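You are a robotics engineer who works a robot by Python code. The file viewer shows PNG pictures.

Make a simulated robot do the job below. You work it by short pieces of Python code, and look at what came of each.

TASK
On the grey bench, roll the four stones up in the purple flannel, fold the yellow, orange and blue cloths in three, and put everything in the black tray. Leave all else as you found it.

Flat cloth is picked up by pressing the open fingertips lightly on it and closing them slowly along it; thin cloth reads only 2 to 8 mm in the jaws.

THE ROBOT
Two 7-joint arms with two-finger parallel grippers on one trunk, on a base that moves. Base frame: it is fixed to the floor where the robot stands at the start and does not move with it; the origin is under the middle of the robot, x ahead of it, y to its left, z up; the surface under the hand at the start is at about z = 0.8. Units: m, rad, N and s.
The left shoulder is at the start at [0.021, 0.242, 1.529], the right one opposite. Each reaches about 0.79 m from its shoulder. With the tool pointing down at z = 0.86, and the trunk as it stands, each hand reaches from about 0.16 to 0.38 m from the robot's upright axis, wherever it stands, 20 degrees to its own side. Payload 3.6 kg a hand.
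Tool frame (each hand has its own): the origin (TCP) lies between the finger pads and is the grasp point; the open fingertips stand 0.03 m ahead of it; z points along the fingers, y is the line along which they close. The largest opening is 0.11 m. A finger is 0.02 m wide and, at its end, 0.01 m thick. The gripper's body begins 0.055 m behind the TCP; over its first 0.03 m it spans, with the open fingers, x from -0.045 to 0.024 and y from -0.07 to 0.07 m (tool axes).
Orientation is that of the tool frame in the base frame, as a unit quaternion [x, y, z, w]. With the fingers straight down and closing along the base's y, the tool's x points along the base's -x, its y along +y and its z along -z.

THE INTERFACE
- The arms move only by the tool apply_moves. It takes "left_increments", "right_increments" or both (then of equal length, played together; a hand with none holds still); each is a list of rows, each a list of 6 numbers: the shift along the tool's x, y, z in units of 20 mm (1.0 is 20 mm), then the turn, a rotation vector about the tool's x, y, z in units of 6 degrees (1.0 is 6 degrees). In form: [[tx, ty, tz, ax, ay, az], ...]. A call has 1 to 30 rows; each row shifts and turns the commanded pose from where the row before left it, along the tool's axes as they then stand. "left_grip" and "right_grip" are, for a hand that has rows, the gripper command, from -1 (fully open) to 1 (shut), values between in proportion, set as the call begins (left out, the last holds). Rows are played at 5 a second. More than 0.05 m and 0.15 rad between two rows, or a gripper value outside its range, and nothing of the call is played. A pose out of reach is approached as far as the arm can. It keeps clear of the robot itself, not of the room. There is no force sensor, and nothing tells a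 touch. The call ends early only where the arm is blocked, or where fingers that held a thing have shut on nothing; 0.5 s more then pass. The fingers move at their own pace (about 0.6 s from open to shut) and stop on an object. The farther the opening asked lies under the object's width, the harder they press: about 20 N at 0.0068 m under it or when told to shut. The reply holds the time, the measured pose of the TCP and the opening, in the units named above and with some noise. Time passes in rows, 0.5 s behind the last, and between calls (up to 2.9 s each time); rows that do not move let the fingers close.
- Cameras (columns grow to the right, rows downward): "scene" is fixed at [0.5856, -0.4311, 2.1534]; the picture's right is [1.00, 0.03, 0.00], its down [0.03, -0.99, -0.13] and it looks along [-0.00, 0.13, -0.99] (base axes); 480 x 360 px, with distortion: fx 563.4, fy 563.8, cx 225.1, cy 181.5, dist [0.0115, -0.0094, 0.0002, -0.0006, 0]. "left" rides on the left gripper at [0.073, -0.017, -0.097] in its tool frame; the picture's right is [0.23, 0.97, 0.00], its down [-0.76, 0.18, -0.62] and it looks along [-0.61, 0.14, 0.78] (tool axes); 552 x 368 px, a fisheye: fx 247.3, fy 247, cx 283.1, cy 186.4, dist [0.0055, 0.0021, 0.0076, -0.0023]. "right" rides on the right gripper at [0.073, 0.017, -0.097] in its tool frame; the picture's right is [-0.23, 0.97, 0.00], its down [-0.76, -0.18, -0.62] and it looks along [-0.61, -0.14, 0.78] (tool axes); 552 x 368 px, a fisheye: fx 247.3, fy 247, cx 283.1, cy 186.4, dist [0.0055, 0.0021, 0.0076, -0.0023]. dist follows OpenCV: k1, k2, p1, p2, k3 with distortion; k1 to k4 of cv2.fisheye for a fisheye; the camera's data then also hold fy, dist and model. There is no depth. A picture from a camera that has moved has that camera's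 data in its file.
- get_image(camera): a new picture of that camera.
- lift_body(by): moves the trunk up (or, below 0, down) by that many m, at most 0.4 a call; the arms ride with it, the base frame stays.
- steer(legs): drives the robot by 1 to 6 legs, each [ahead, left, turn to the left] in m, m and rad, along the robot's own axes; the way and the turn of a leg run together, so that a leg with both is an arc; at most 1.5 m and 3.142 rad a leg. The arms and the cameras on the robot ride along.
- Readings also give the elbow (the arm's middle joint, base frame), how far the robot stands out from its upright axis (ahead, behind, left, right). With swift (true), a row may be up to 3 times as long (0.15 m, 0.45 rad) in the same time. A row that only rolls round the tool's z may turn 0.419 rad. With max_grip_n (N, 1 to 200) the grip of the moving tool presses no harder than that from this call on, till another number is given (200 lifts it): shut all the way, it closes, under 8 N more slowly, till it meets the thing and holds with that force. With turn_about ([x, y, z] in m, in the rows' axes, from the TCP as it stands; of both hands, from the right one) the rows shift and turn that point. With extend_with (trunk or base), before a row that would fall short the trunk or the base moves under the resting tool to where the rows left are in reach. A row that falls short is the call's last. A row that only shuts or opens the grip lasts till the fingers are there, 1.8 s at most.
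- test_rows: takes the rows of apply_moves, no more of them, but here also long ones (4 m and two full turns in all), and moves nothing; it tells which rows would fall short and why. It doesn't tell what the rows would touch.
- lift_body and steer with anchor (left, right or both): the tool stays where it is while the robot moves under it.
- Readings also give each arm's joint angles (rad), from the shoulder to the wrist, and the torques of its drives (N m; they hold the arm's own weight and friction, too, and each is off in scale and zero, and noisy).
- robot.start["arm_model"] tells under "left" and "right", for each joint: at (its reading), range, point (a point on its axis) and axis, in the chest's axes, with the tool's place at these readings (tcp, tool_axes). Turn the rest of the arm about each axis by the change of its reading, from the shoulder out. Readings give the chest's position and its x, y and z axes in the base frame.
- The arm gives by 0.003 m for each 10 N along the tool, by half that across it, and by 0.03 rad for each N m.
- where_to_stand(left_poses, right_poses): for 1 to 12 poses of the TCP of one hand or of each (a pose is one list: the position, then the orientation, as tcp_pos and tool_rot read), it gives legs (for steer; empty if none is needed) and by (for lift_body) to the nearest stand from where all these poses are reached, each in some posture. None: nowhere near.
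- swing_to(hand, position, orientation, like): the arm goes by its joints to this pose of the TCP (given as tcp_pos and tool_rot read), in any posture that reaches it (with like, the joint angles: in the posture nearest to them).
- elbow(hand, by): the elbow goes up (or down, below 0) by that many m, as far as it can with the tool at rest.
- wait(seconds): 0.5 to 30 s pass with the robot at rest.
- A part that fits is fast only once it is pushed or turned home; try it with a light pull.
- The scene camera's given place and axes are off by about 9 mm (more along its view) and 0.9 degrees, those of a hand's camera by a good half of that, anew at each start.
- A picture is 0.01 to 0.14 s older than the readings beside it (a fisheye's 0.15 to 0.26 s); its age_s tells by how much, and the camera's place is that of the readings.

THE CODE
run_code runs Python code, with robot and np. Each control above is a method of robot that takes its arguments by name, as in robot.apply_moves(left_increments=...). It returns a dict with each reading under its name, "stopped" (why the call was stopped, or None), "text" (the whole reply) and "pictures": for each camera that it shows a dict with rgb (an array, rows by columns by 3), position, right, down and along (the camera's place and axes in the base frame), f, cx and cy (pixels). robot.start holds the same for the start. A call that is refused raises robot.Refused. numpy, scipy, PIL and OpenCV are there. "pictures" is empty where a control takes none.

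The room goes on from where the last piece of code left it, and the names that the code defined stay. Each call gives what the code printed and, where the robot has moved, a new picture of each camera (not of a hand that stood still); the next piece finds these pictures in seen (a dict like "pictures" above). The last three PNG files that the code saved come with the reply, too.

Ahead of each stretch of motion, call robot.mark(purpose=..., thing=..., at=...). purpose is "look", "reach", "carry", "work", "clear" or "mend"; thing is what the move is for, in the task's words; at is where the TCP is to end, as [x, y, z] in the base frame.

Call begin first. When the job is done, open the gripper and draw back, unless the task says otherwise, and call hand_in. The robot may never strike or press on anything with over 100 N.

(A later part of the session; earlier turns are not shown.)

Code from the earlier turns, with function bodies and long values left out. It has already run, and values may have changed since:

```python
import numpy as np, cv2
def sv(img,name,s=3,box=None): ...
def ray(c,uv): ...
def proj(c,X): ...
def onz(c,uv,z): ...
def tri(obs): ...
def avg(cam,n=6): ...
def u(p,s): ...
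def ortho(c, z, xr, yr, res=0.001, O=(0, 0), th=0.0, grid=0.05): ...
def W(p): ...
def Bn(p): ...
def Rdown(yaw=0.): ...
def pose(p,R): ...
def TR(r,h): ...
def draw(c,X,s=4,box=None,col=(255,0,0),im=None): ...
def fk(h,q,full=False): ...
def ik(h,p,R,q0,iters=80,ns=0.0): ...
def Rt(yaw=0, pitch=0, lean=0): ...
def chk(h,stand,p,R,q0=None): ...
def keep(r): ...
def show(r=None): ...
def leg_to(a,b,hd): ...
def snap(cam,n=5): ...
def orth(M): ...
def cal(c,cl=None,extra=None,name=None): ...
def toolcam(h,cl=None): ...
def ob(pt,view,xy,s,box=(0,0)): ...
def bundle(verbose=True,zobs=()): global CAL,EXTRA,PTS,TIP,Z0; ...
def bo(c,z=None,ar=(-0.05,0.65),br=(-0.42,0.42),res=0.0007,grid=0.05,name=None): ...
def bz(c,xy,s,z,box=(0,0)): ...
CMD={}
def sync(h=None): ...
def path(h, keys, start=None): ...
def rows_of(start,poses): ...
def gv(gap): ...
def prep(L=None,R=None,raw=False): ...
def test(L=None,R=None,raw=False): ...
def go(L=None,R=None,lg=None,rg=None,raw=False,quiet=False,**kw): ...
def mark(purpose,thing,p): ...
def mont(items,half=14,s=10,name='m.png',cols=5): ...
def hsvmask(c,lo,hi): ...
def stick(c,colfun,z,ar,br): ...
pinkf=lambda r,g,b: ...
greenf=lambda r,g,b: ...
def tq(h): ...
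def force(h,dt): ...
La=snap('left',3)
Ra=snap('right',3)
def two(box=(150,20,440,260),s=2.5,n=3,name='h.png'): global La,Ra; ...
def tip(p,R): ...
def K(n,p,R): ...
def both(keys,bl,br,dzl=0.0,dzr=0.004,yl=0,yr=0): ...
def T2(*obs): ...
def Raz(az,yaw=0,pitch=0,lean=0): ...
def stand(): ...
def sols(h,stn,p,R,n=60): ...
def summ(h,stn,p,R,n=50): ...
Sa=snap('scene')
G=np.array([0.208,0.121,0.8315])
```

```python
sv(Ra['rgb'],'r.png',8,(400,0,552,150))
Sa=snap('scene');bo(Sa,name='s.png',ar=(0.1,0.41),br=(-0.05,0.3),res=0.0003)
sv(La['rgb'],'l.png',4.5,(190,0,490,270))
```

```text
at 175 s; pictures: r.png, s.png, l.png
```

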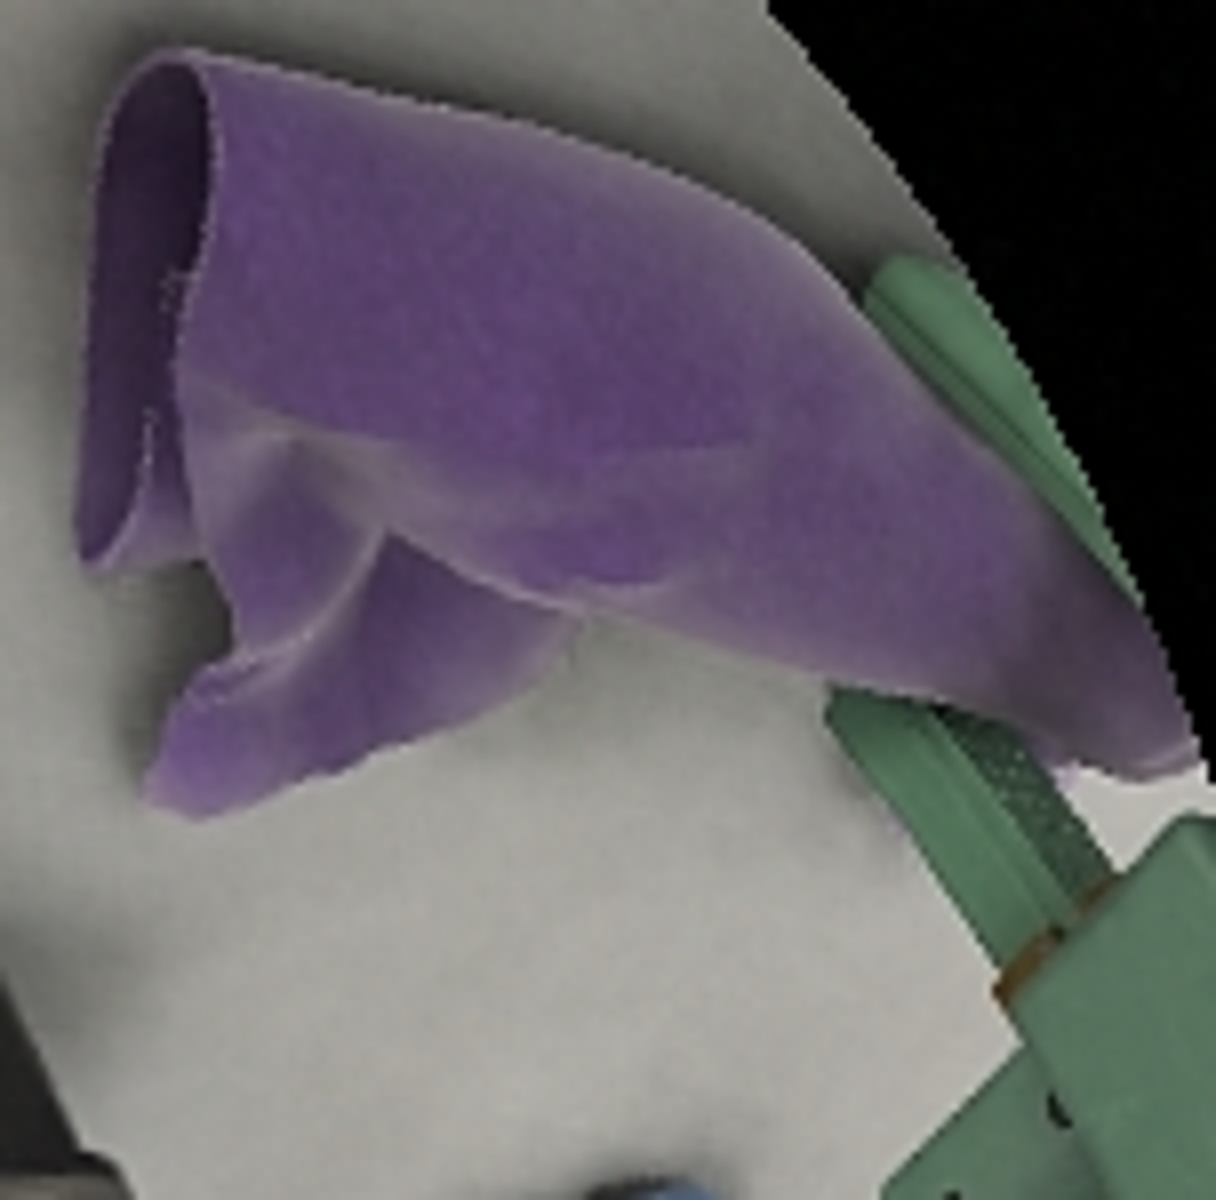

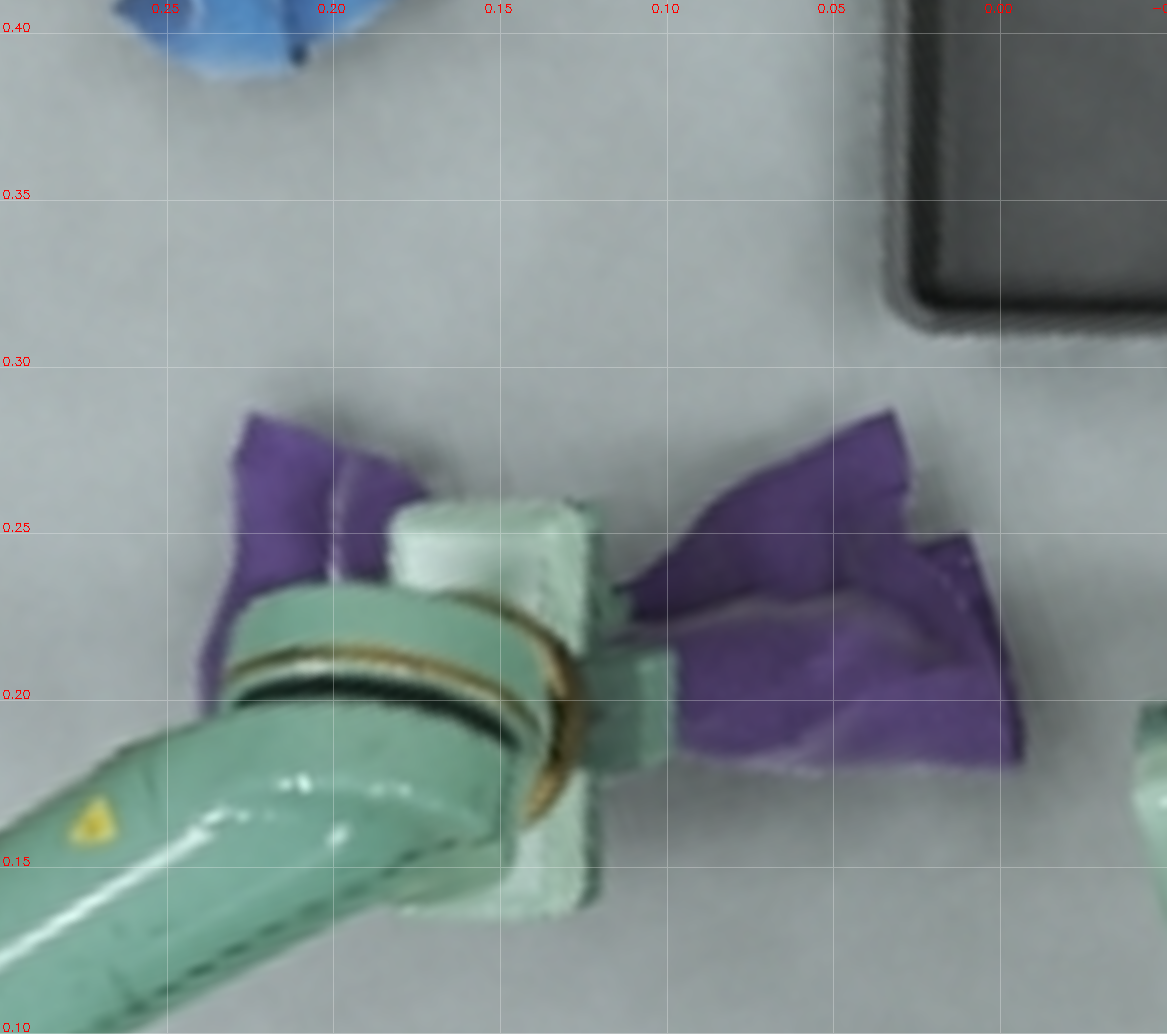

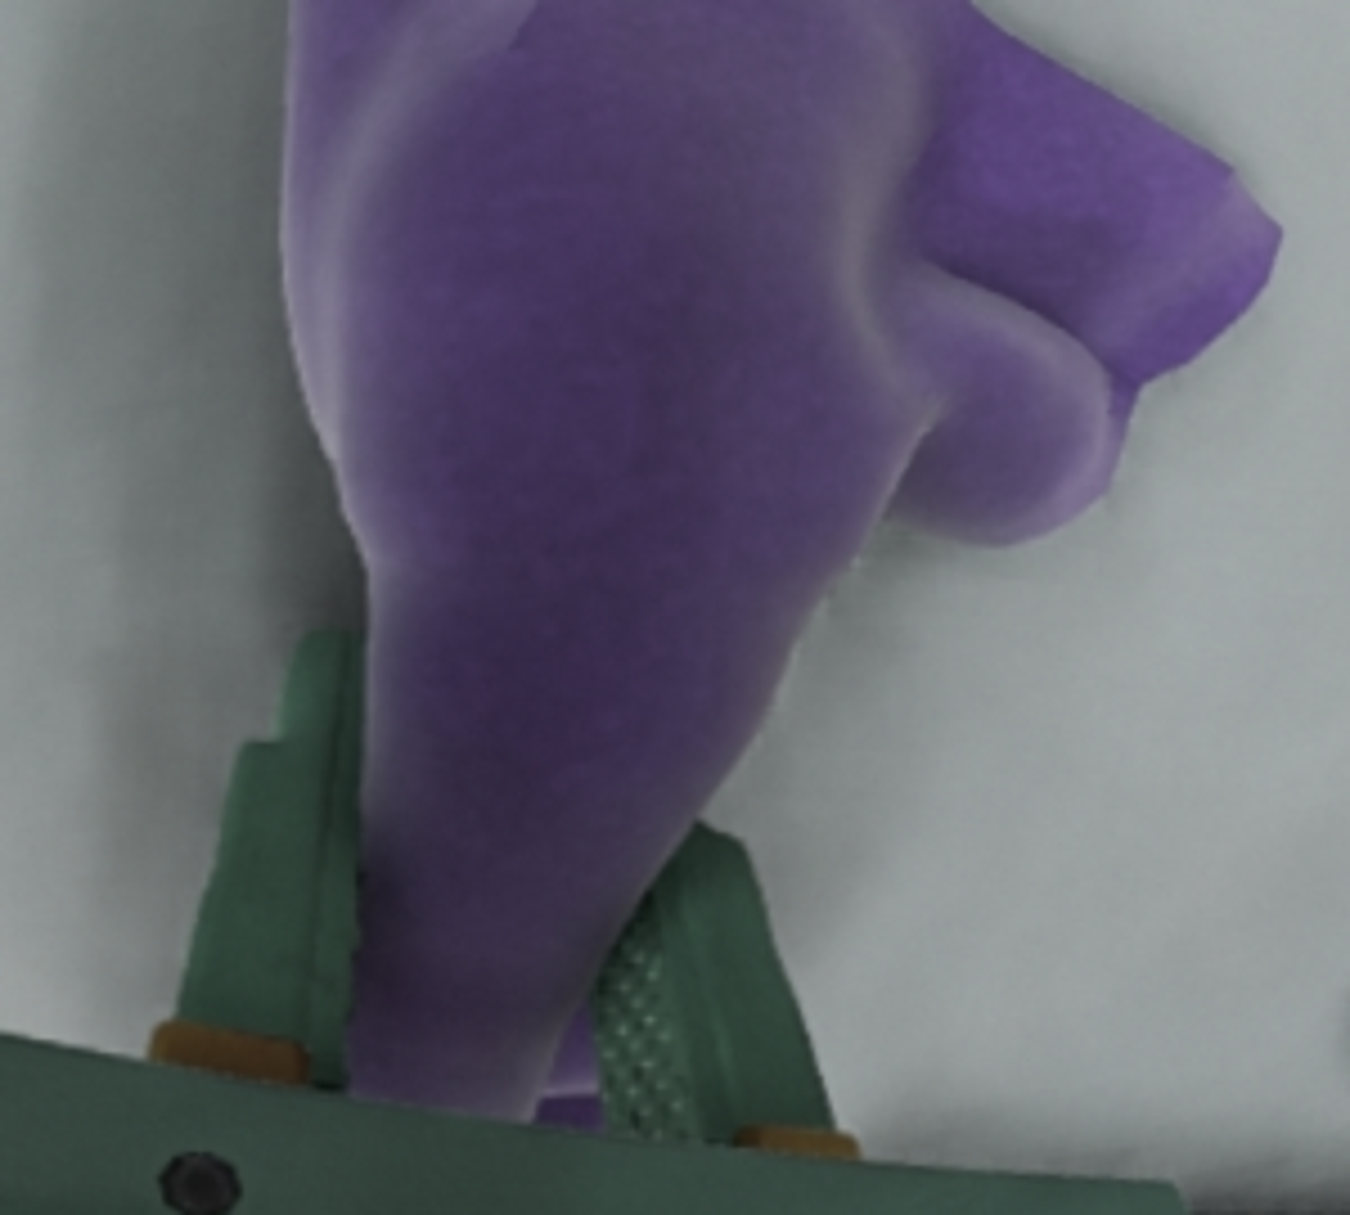

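```python
mark('mend','flannel roll',(0.268,0.212,0.83))
r=go([(2,None,None),(5,(0.208,0.124,0.905),None)],lg=0.075,quiet=True)
Lk=[(8,(0.262,0.205,0.872),Rt(-90,3))]
Rk=[(8,(0.262,0.048,0.875),Rt(5,3))]
t=test(Lk,Rk)
if 'every row' in t:
    r=go(Lk,Rk,lg=0.012,rg=0.012,max_grip_n=20,quiet=True)
    two((30,0,530,280),1.5)
    Sa=snap('scene');bo(Sa,name='s.png',ar=(0.1,0.41),br=(-0.05,0.3),res=0.0004)
```

```text
left at [0.2082 0.1242 0.9053] err mm [0.2 0.2 0.3] deg [ 0.1 -0.1 -0.1] gap 0.0751
TEST every row is in reach
left at [0.2622 0.2057 0.8725] err mm [0.2 0.7 0.5] deg [ 0.1  0.2 -0. ] gap 0.012
right at [0.2619 0.0488 0.8752] err mm [-0.1  0.8  0.2] deg [-0.2 -0.2  0.1] gap 0.0118
at 180 s; pictures: scene, right, left, h.png, s.png
```

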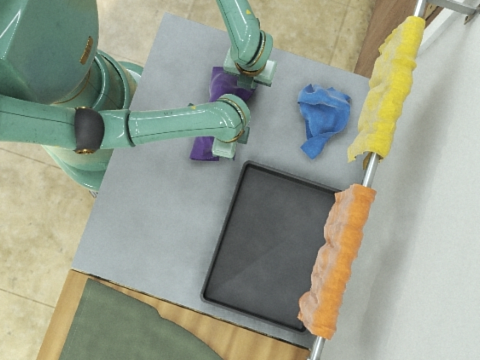

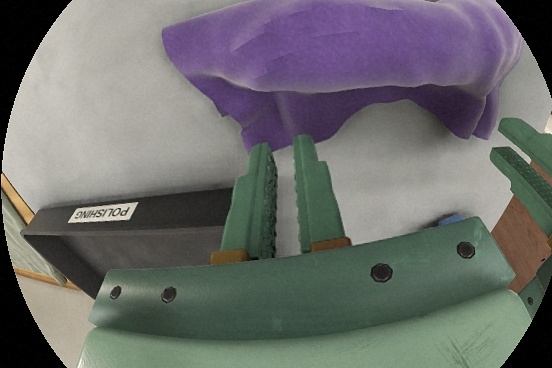

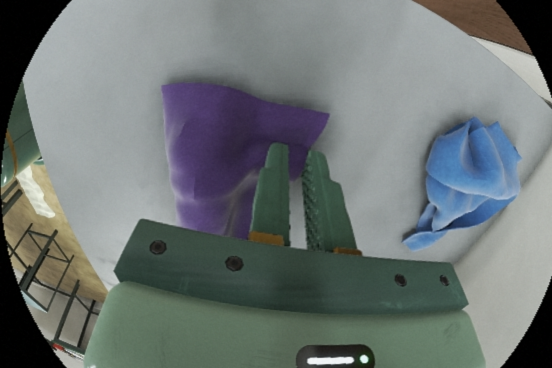

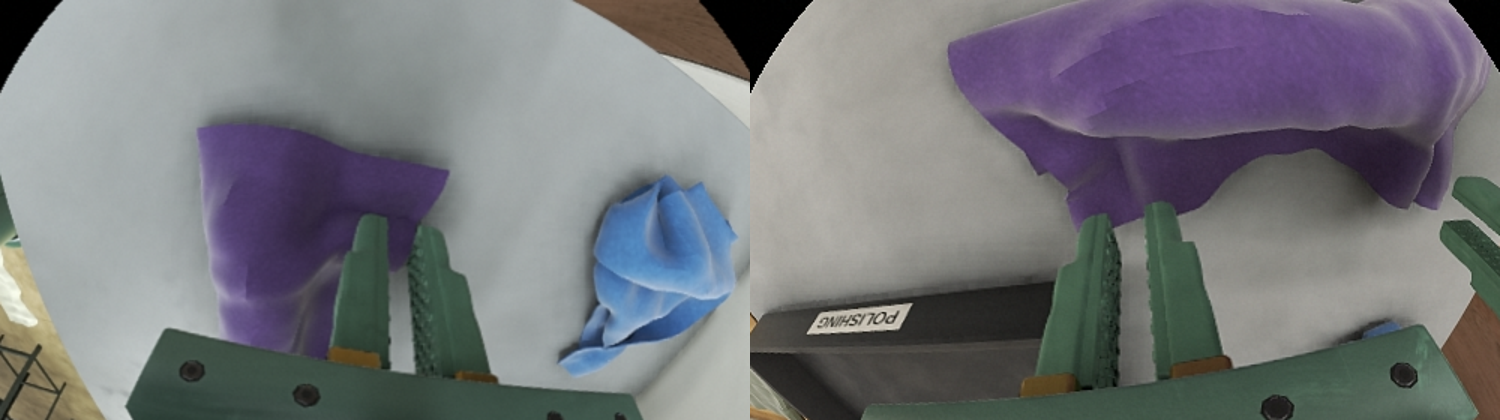

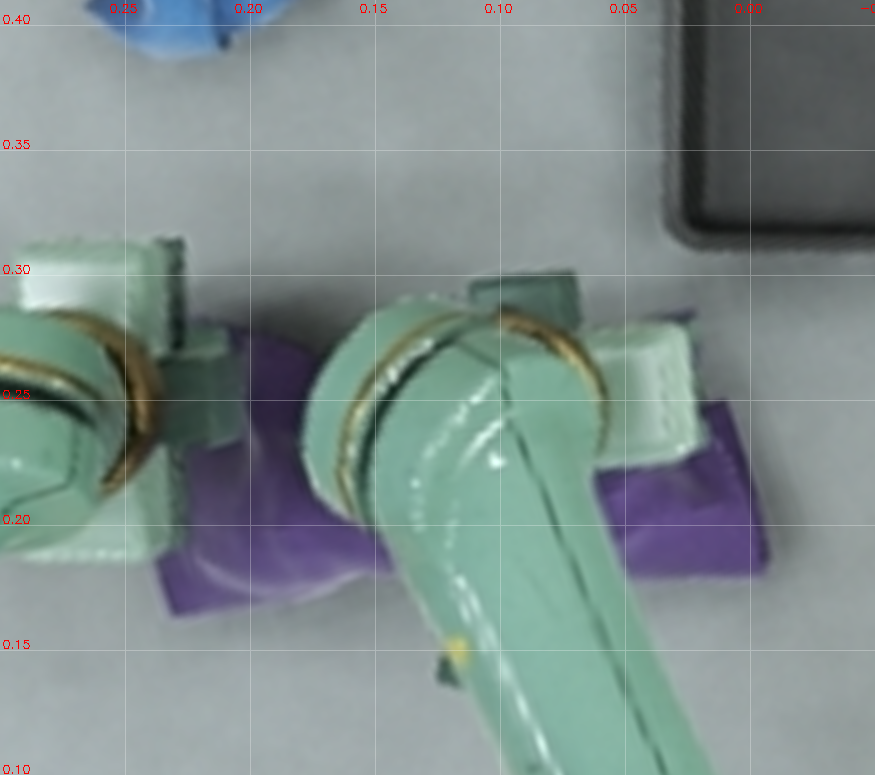

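```python
print(bz(La,[(329,114),(270,103)],1,0.801),bz(Ra,[(248,155),(243,125),(340,130),(378,104)],1,0.805))
gl=np.array([0.266,0.213,0.8295]);gr=np.array([0.266,0.043,0.8335])
r=go([(4,gl+[0,0,0.005],Rt(-90,0)),(2,gl,None)],[(4,gr+[0,0,0.005],Rt(5,0)),(2,gr,None)],quiet=True)
r=go([(8,gl+[0.024,0.014,0],None)],[(8,gr+[0.022,-0.012,0],None)],quiet=True)
two((30,0,530,280),1.5)
Sa=snap('scene');bo(Sa,name='s.png',ar=(0.1,0.41),br=(-0.05,0.3),res=0.0004)
```

```text
[[0.2873 0.2244 0.801 ]
 [0.2431 0.2228 0.801 ]] [[0.2878 0.0175 0.805 ]
 [0.2622 0.0197 0.805 ]
 [0.2755 0.0878 0.805 ]
 [0.2571 0.1157 0.805 ]]
left at [0.2662 0.2128 0.8311] err mm [ 0.2 -0.2  1.6] deg [-0.1  0.1 -0. ] gap 0.0121
right at [0.2659 0.0431 0.8351] err mm [-0.1  0.1  1.6] deg [-0.1 -0.1  0.1] gap 0.0118
left at [0.2896 0.2267 0.831 ] err mm [-0.4 -0.3  1.5] deg [-0.2 -0.  -0. ] gap 0.012
right at [0.2873 0.0316 0.8351] err mm [-0.7  0.6  1.6] deg [-0.   0.   0.1] gap 0.0118
at 183 s; pictures: scene, right, left, h.png, s.png
```

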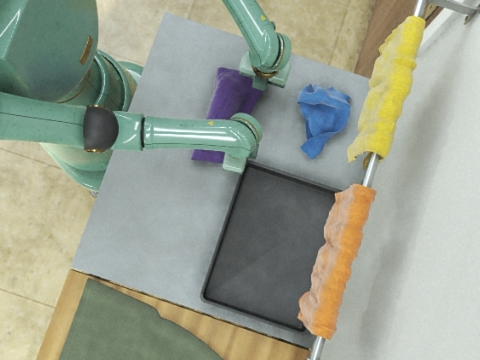

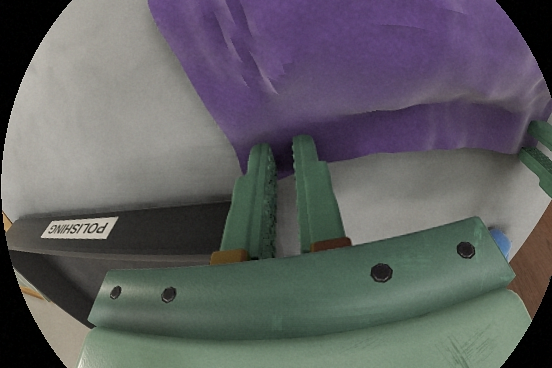

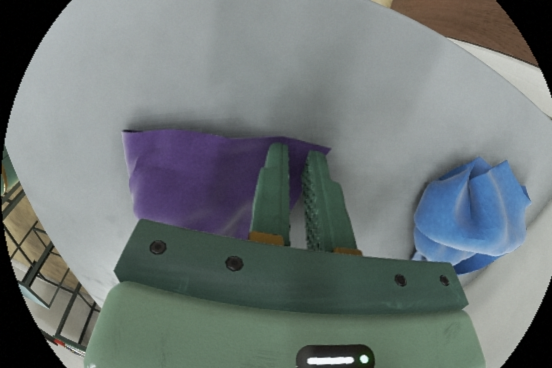

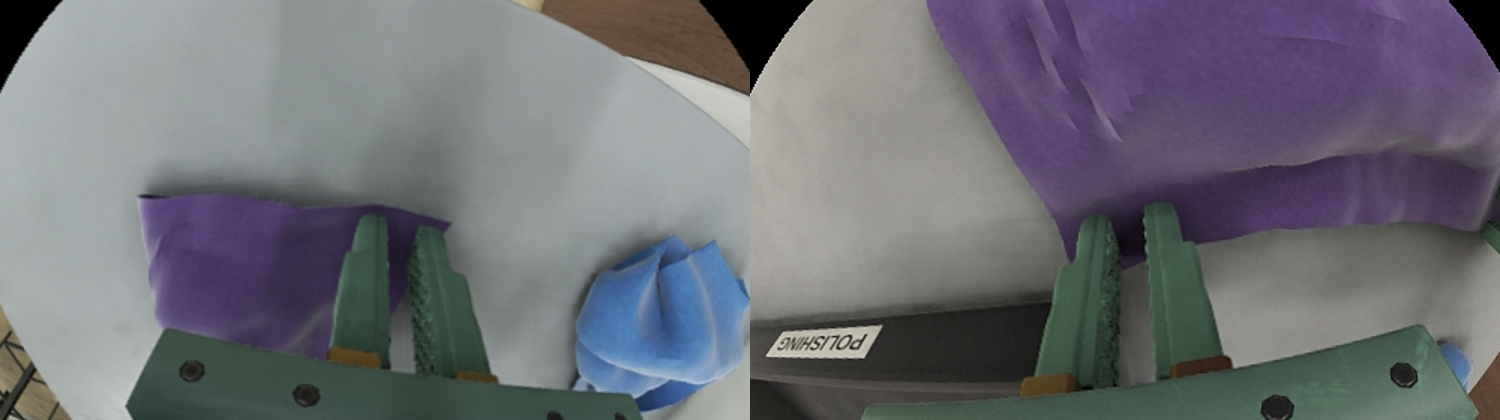

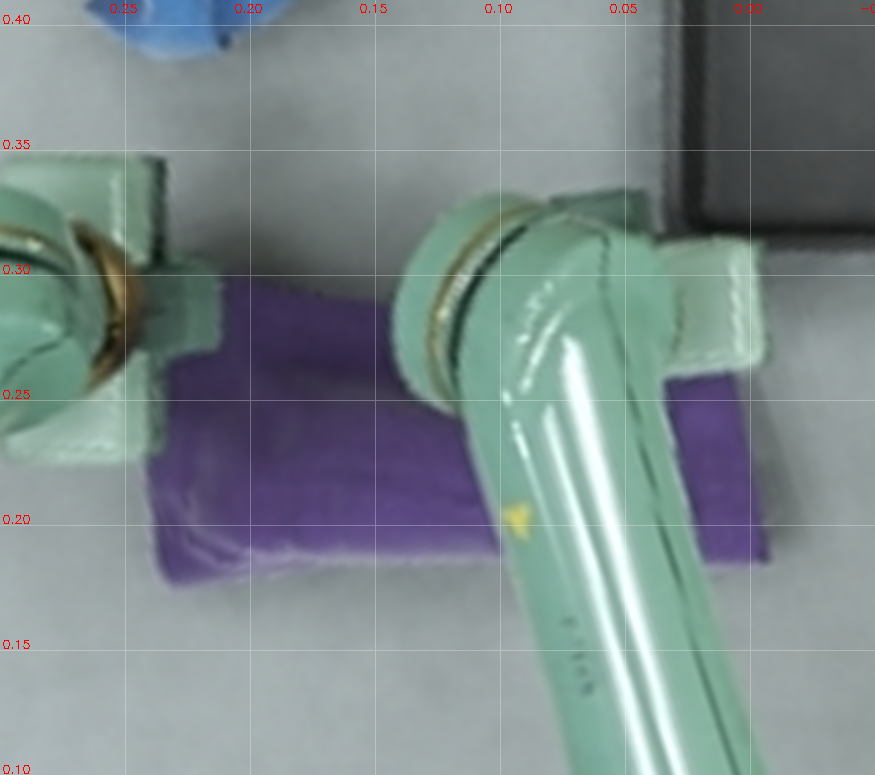

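```python
Lk=[(2,CMD['left'][0]+[0,0,0.015],None),(14,(0.275,0.20,0.875),Rt(0,0))]
Rk=[(2,CMD['right'][0]+[-0.001,0,0.015],None),(8,(0.272,0.045,0.878),Rt(3,0)),(6,None,None)]
r=go(Lk[:1],Rk[:1],quiet=True)
two((30,0,530,280),1.5)
Sa=snap('scene');sv(Sa['rgb'],'s.png',8,(170,40,300,180))
sv(La['rgb'],'l.png',5,(100,80,370,250))
```

```text
left at [0.2906 0.2277 0.8447] err mm [0.6 0.7 0.2] deg [-0.2 -0.  -0. ] gap 0.012
right at [0.2872 0.0316 0.8484] err mm [ 0.2  0.6 -0.1] deg [-0.1 -0.   0.1] gap 0.0118
at 184 s; pictures: scene, right, left, h.png, s.png, l.png
```

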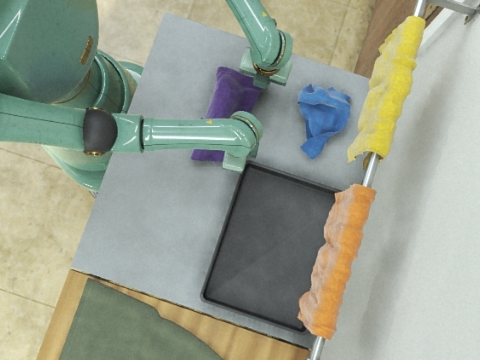

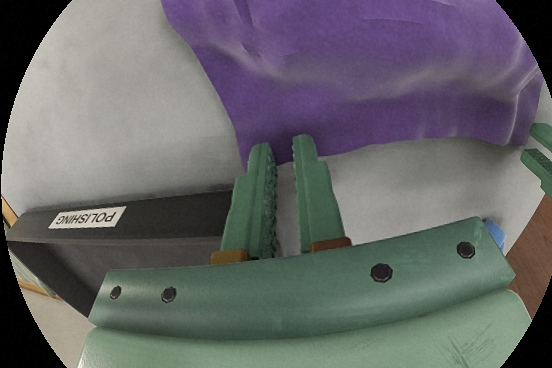

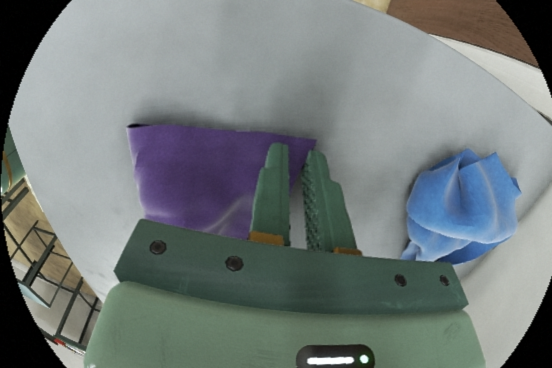

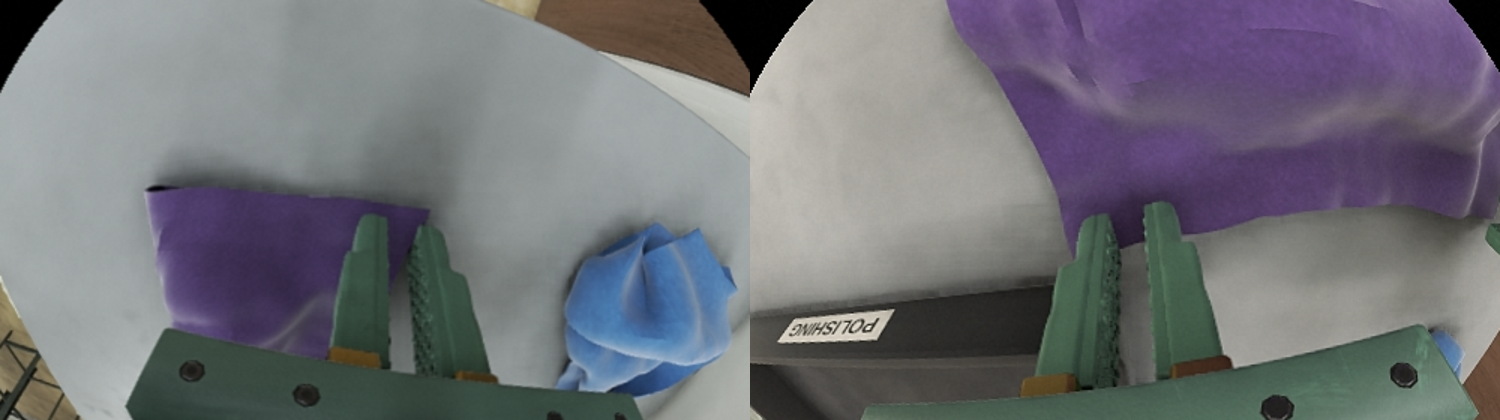

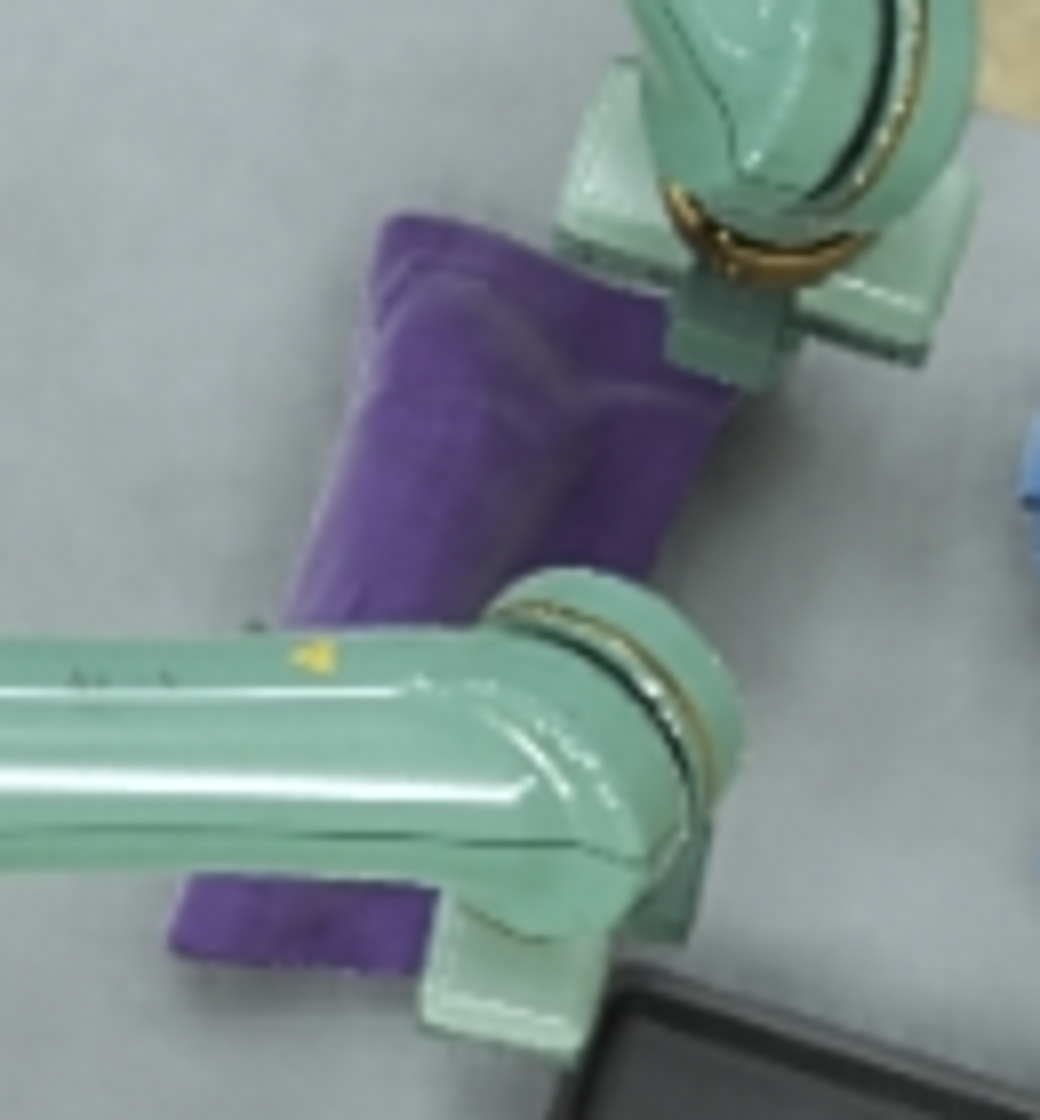

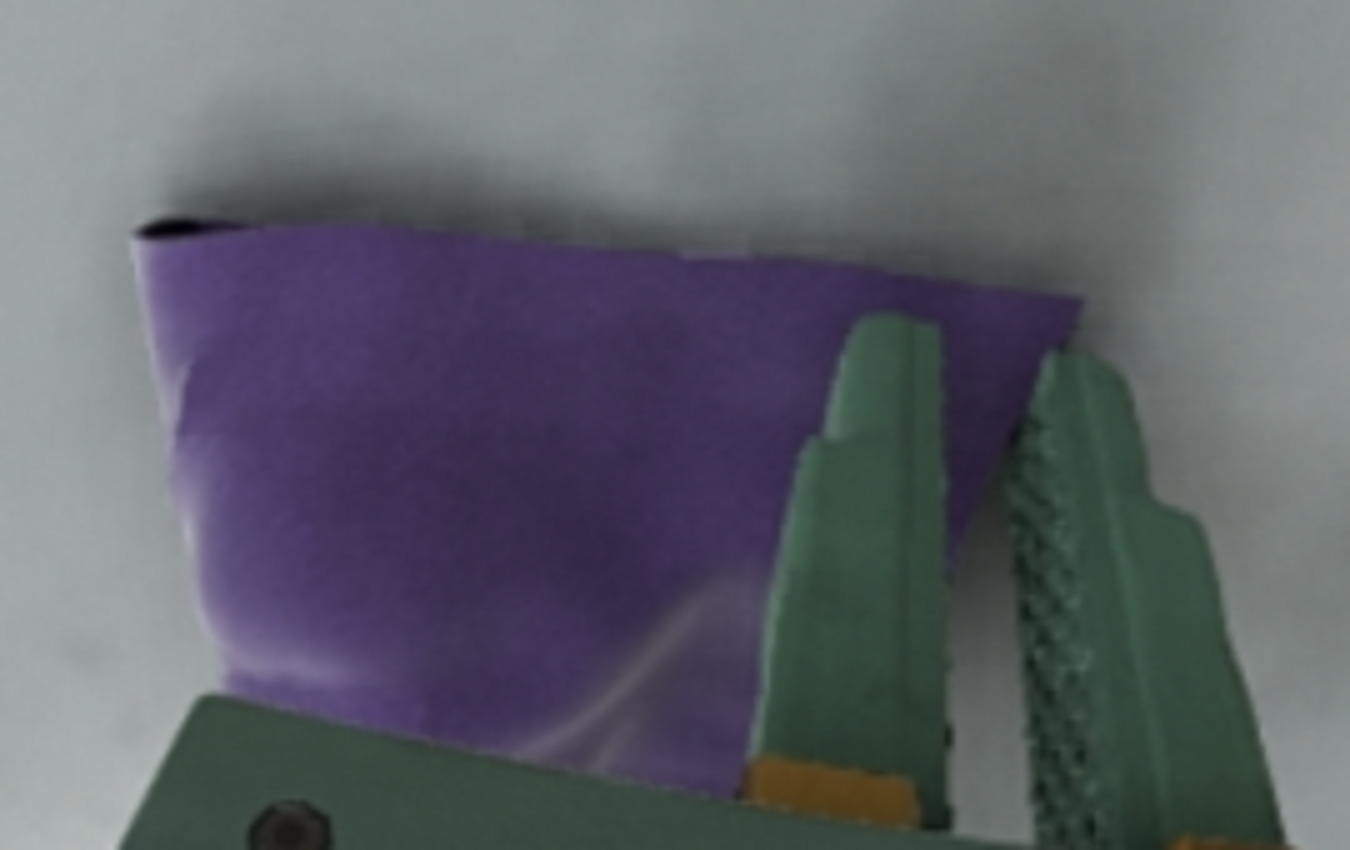

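```python
print(bz(La,[(316,140),(299,185)],1,0.801),bz(Ra,[(243,170),(330,153),(370,145)],1,0.805))
gl=np.array([0.280,0.196,0.8295]);gr=np.array([0.281,0.046,0.8338])
Lk=[(14,gl+[0,0.003,0.02],Rt(-3)),(4,gl,Rt(0))]
Rk=[(14,gr+[0,0,0.016],Rt(2)),(4,gr,None)]
mark('mend','purple flannel',gl)
t=test(Lk,Rk)
if 'every row' in t:
    r=go(Lk,Rk,lg=0.06,rg=0.06,quiet=True)
    two()
```

```text
[[0.3015 0.2366 0.801 ]
 [0.3007 0.198  0.801 ]] [[0.3042 0.0018 0.805 ]
 [0.299  0.0591 0.805 ]
 [0.2959 0.0852 0.805 ]]
TEST every row is in reach
left at [0.2801 0.1963 0.8306] err mm [0.1 0.3 1.1] deg [ 0.1  0.2 -0.2] gap 0.0601
right at [0.2807 0.0459 0.8354] err mm [-0.3 -0.1  1.6] deg [-0.   0.   0.2] gap 0.0599
at 188 s; pictures: scene, right, left, h.png
```

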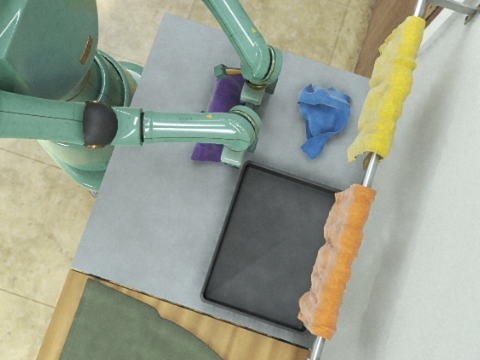

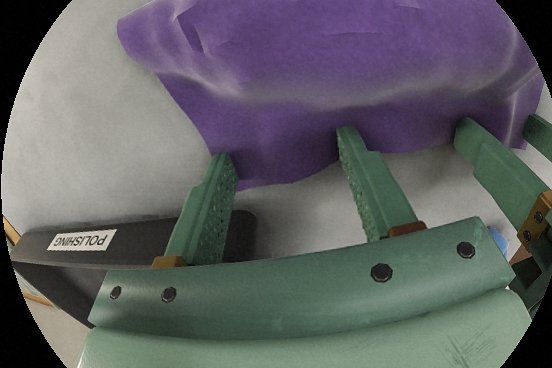

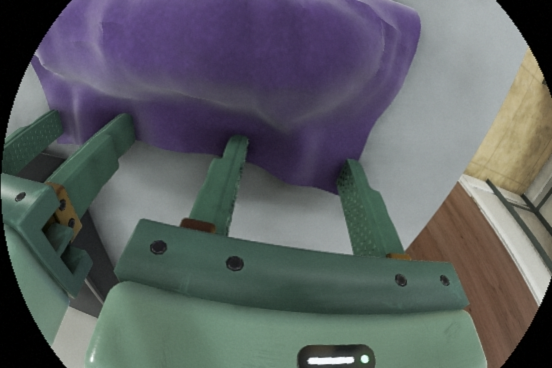

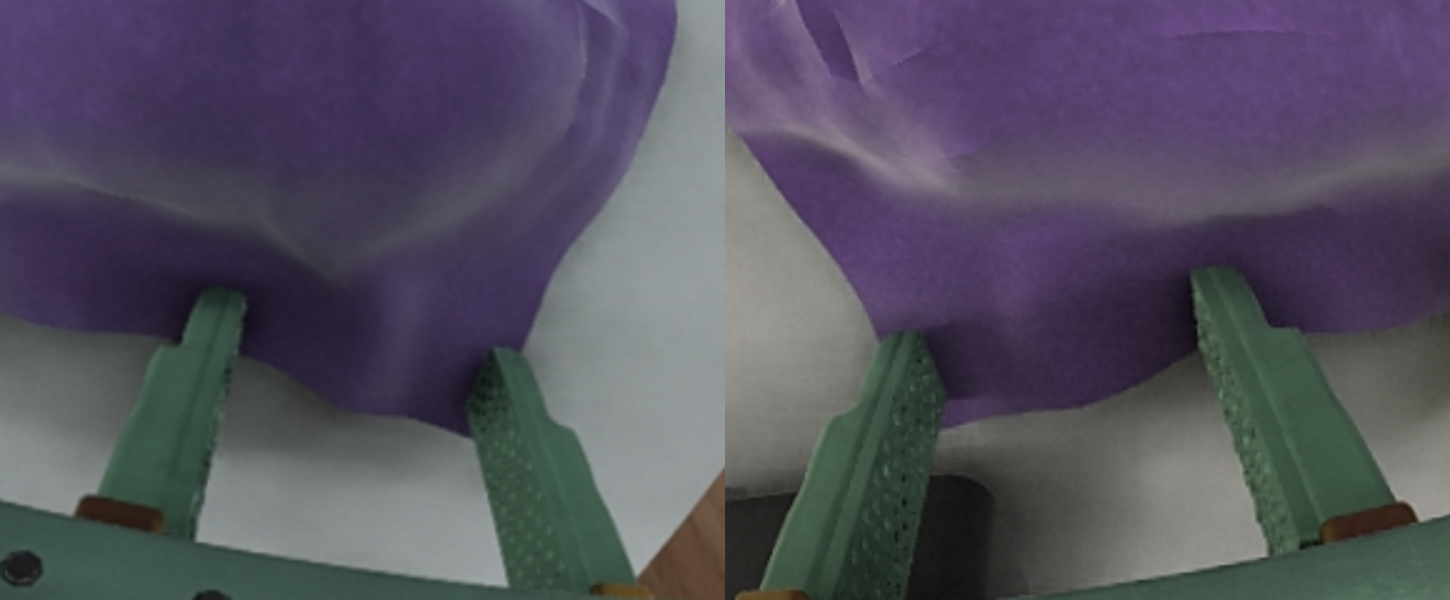

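```python
r=go([(7,gl+[0,-0.004,0],None)],[(7,gr+[0,0.004,0],None)],lg=0.0,rg=0.0,max_grip_n=7.5,quiet=True)
bl,br=gl[1]-0.004,gr[1]+0.004
Lk,Rk=both([(4,0.268,0.838,3),(4,0.238,0.878,6),(4,0.195,0.892,10),(4,0.148,0.872,14),(5,0.112,0.828,18)],bl,br,0,0.004,-3,10)
Lk=[(2,None,None)]+Lk;Rk=[(2,None,None)]+Rk
t=test(Lk,Rk)
two()
```

```text
left at [0.2799 0.1924 0.8329] err mm [-0.1  0.4  3.4] deg [-0.2  0.1  0.1] gap 0.0085
right at [0.2809 0.0503 0.8364] err mm [-0.1  0.3  2.6] deg [-0.1 -0.4 -0. ] gap 0.0101
TEST every row is in reach
at 194 s; pictures: scene, right, left, h.png
```

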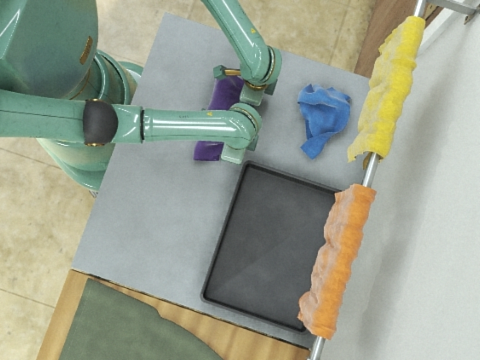

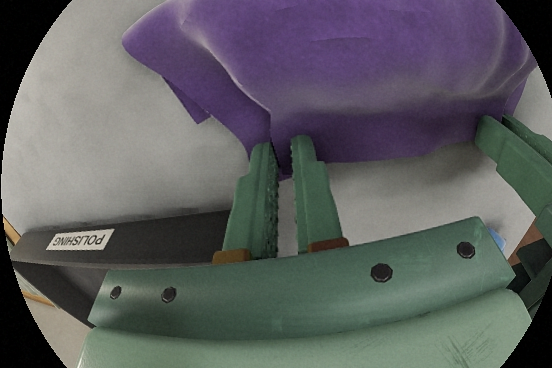

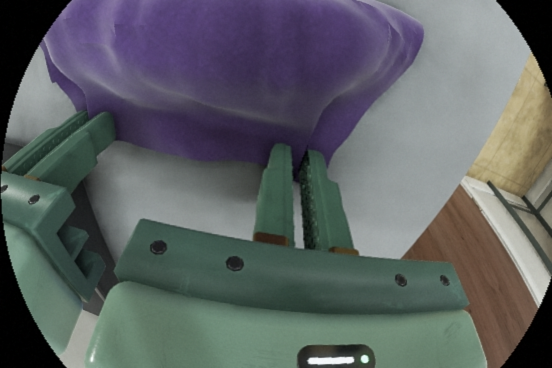

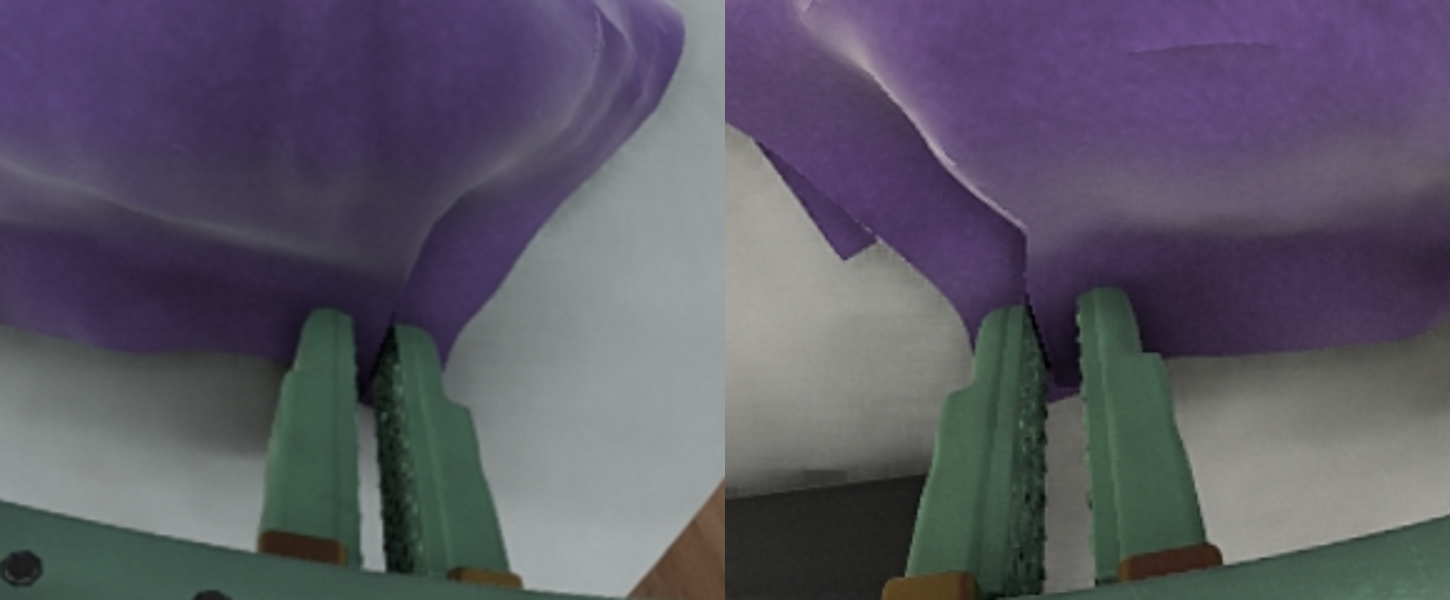

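```python
r=go([(3,None,None)]+Lk[1:2],[(3,None,None)]+Rk[1:2],max_grip_n=20,quiet=True)
two()
```

```text
left at [0.2663 0.1922 0.8686] err mm [-0.1  0.2  0.6] deg [ 0.   0.1 -0. ] gap 0.0068
right at [0.2653 0.0512 0.8713] err mm [-1.1  1.2 -0.7] deg [ 0.2 -0.  -0.1] gap 0.0026
at 195 s; pictures: scene, right, left, h.png
```

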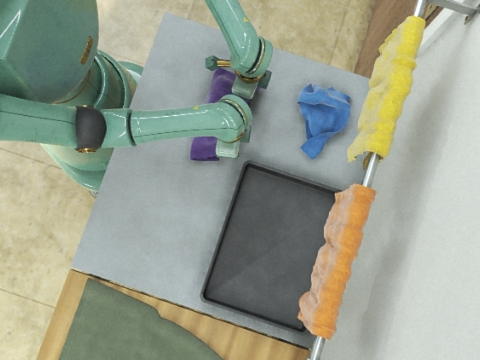

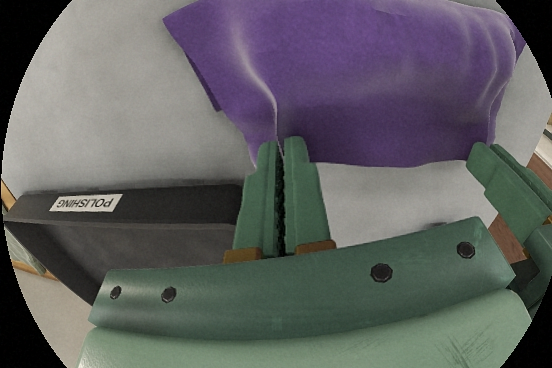

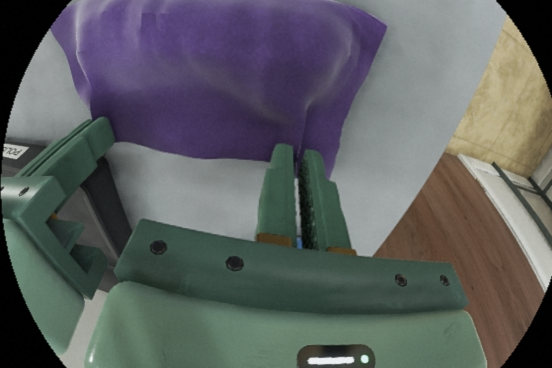

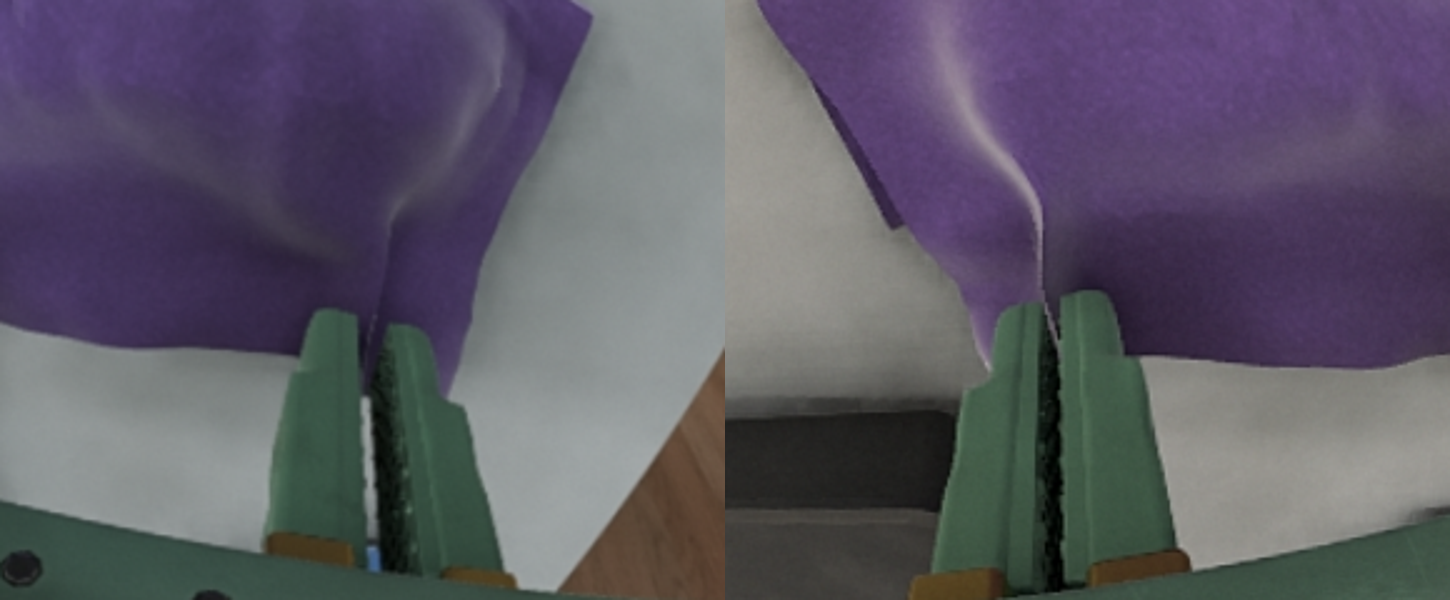

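```python
r=go(Lk[2:],Rk[2:])
two((30,0,530,280),1.5)
Sa=snap('scene');bo(Sa,name='s.png',ar=(0.0,0.36),br=(-0.05,0.3),res=0.0004)
```

```text
left at [0.1025 0.1922 0.8576] err mm [-0.2  0.2  1.1] deg [-0.   0.  -0.1] gap 0.0068
right at [0.1015 0.0507 0.8602] err mm [-1.3  0.7 -0.3] deg [0.2 0.3 0.2] gap 0.0026
left B [0.1025 0.1922 0.8576] z [ 0.308 -0.001 -0.951] y [0.052 0.999 0.016] gap 0.0068 q [0.46, 0.46, -1.19, 2.02, 0.88, -1.98, 1.83] elb [-0.06  0.46  1.02]
right B [0.1015 0.0507 0.8602] z [ 0.304  0.004 -0.953] y [-0.169  0.984 -0.05 ] gap 0.0026 q [-0.04, -0.03, -0.62, 1.97, 2.22, 2.0, 2.85] elb [-0.19 -0.11  0.98]
t 199.3 base [-0.219  0.108] -0.4 chest z 1.2891 out [0.35, 0.3, 0.42, 0.3] stopped None
at 199 s; pictures: scene, right, left, h.png, s.png
```

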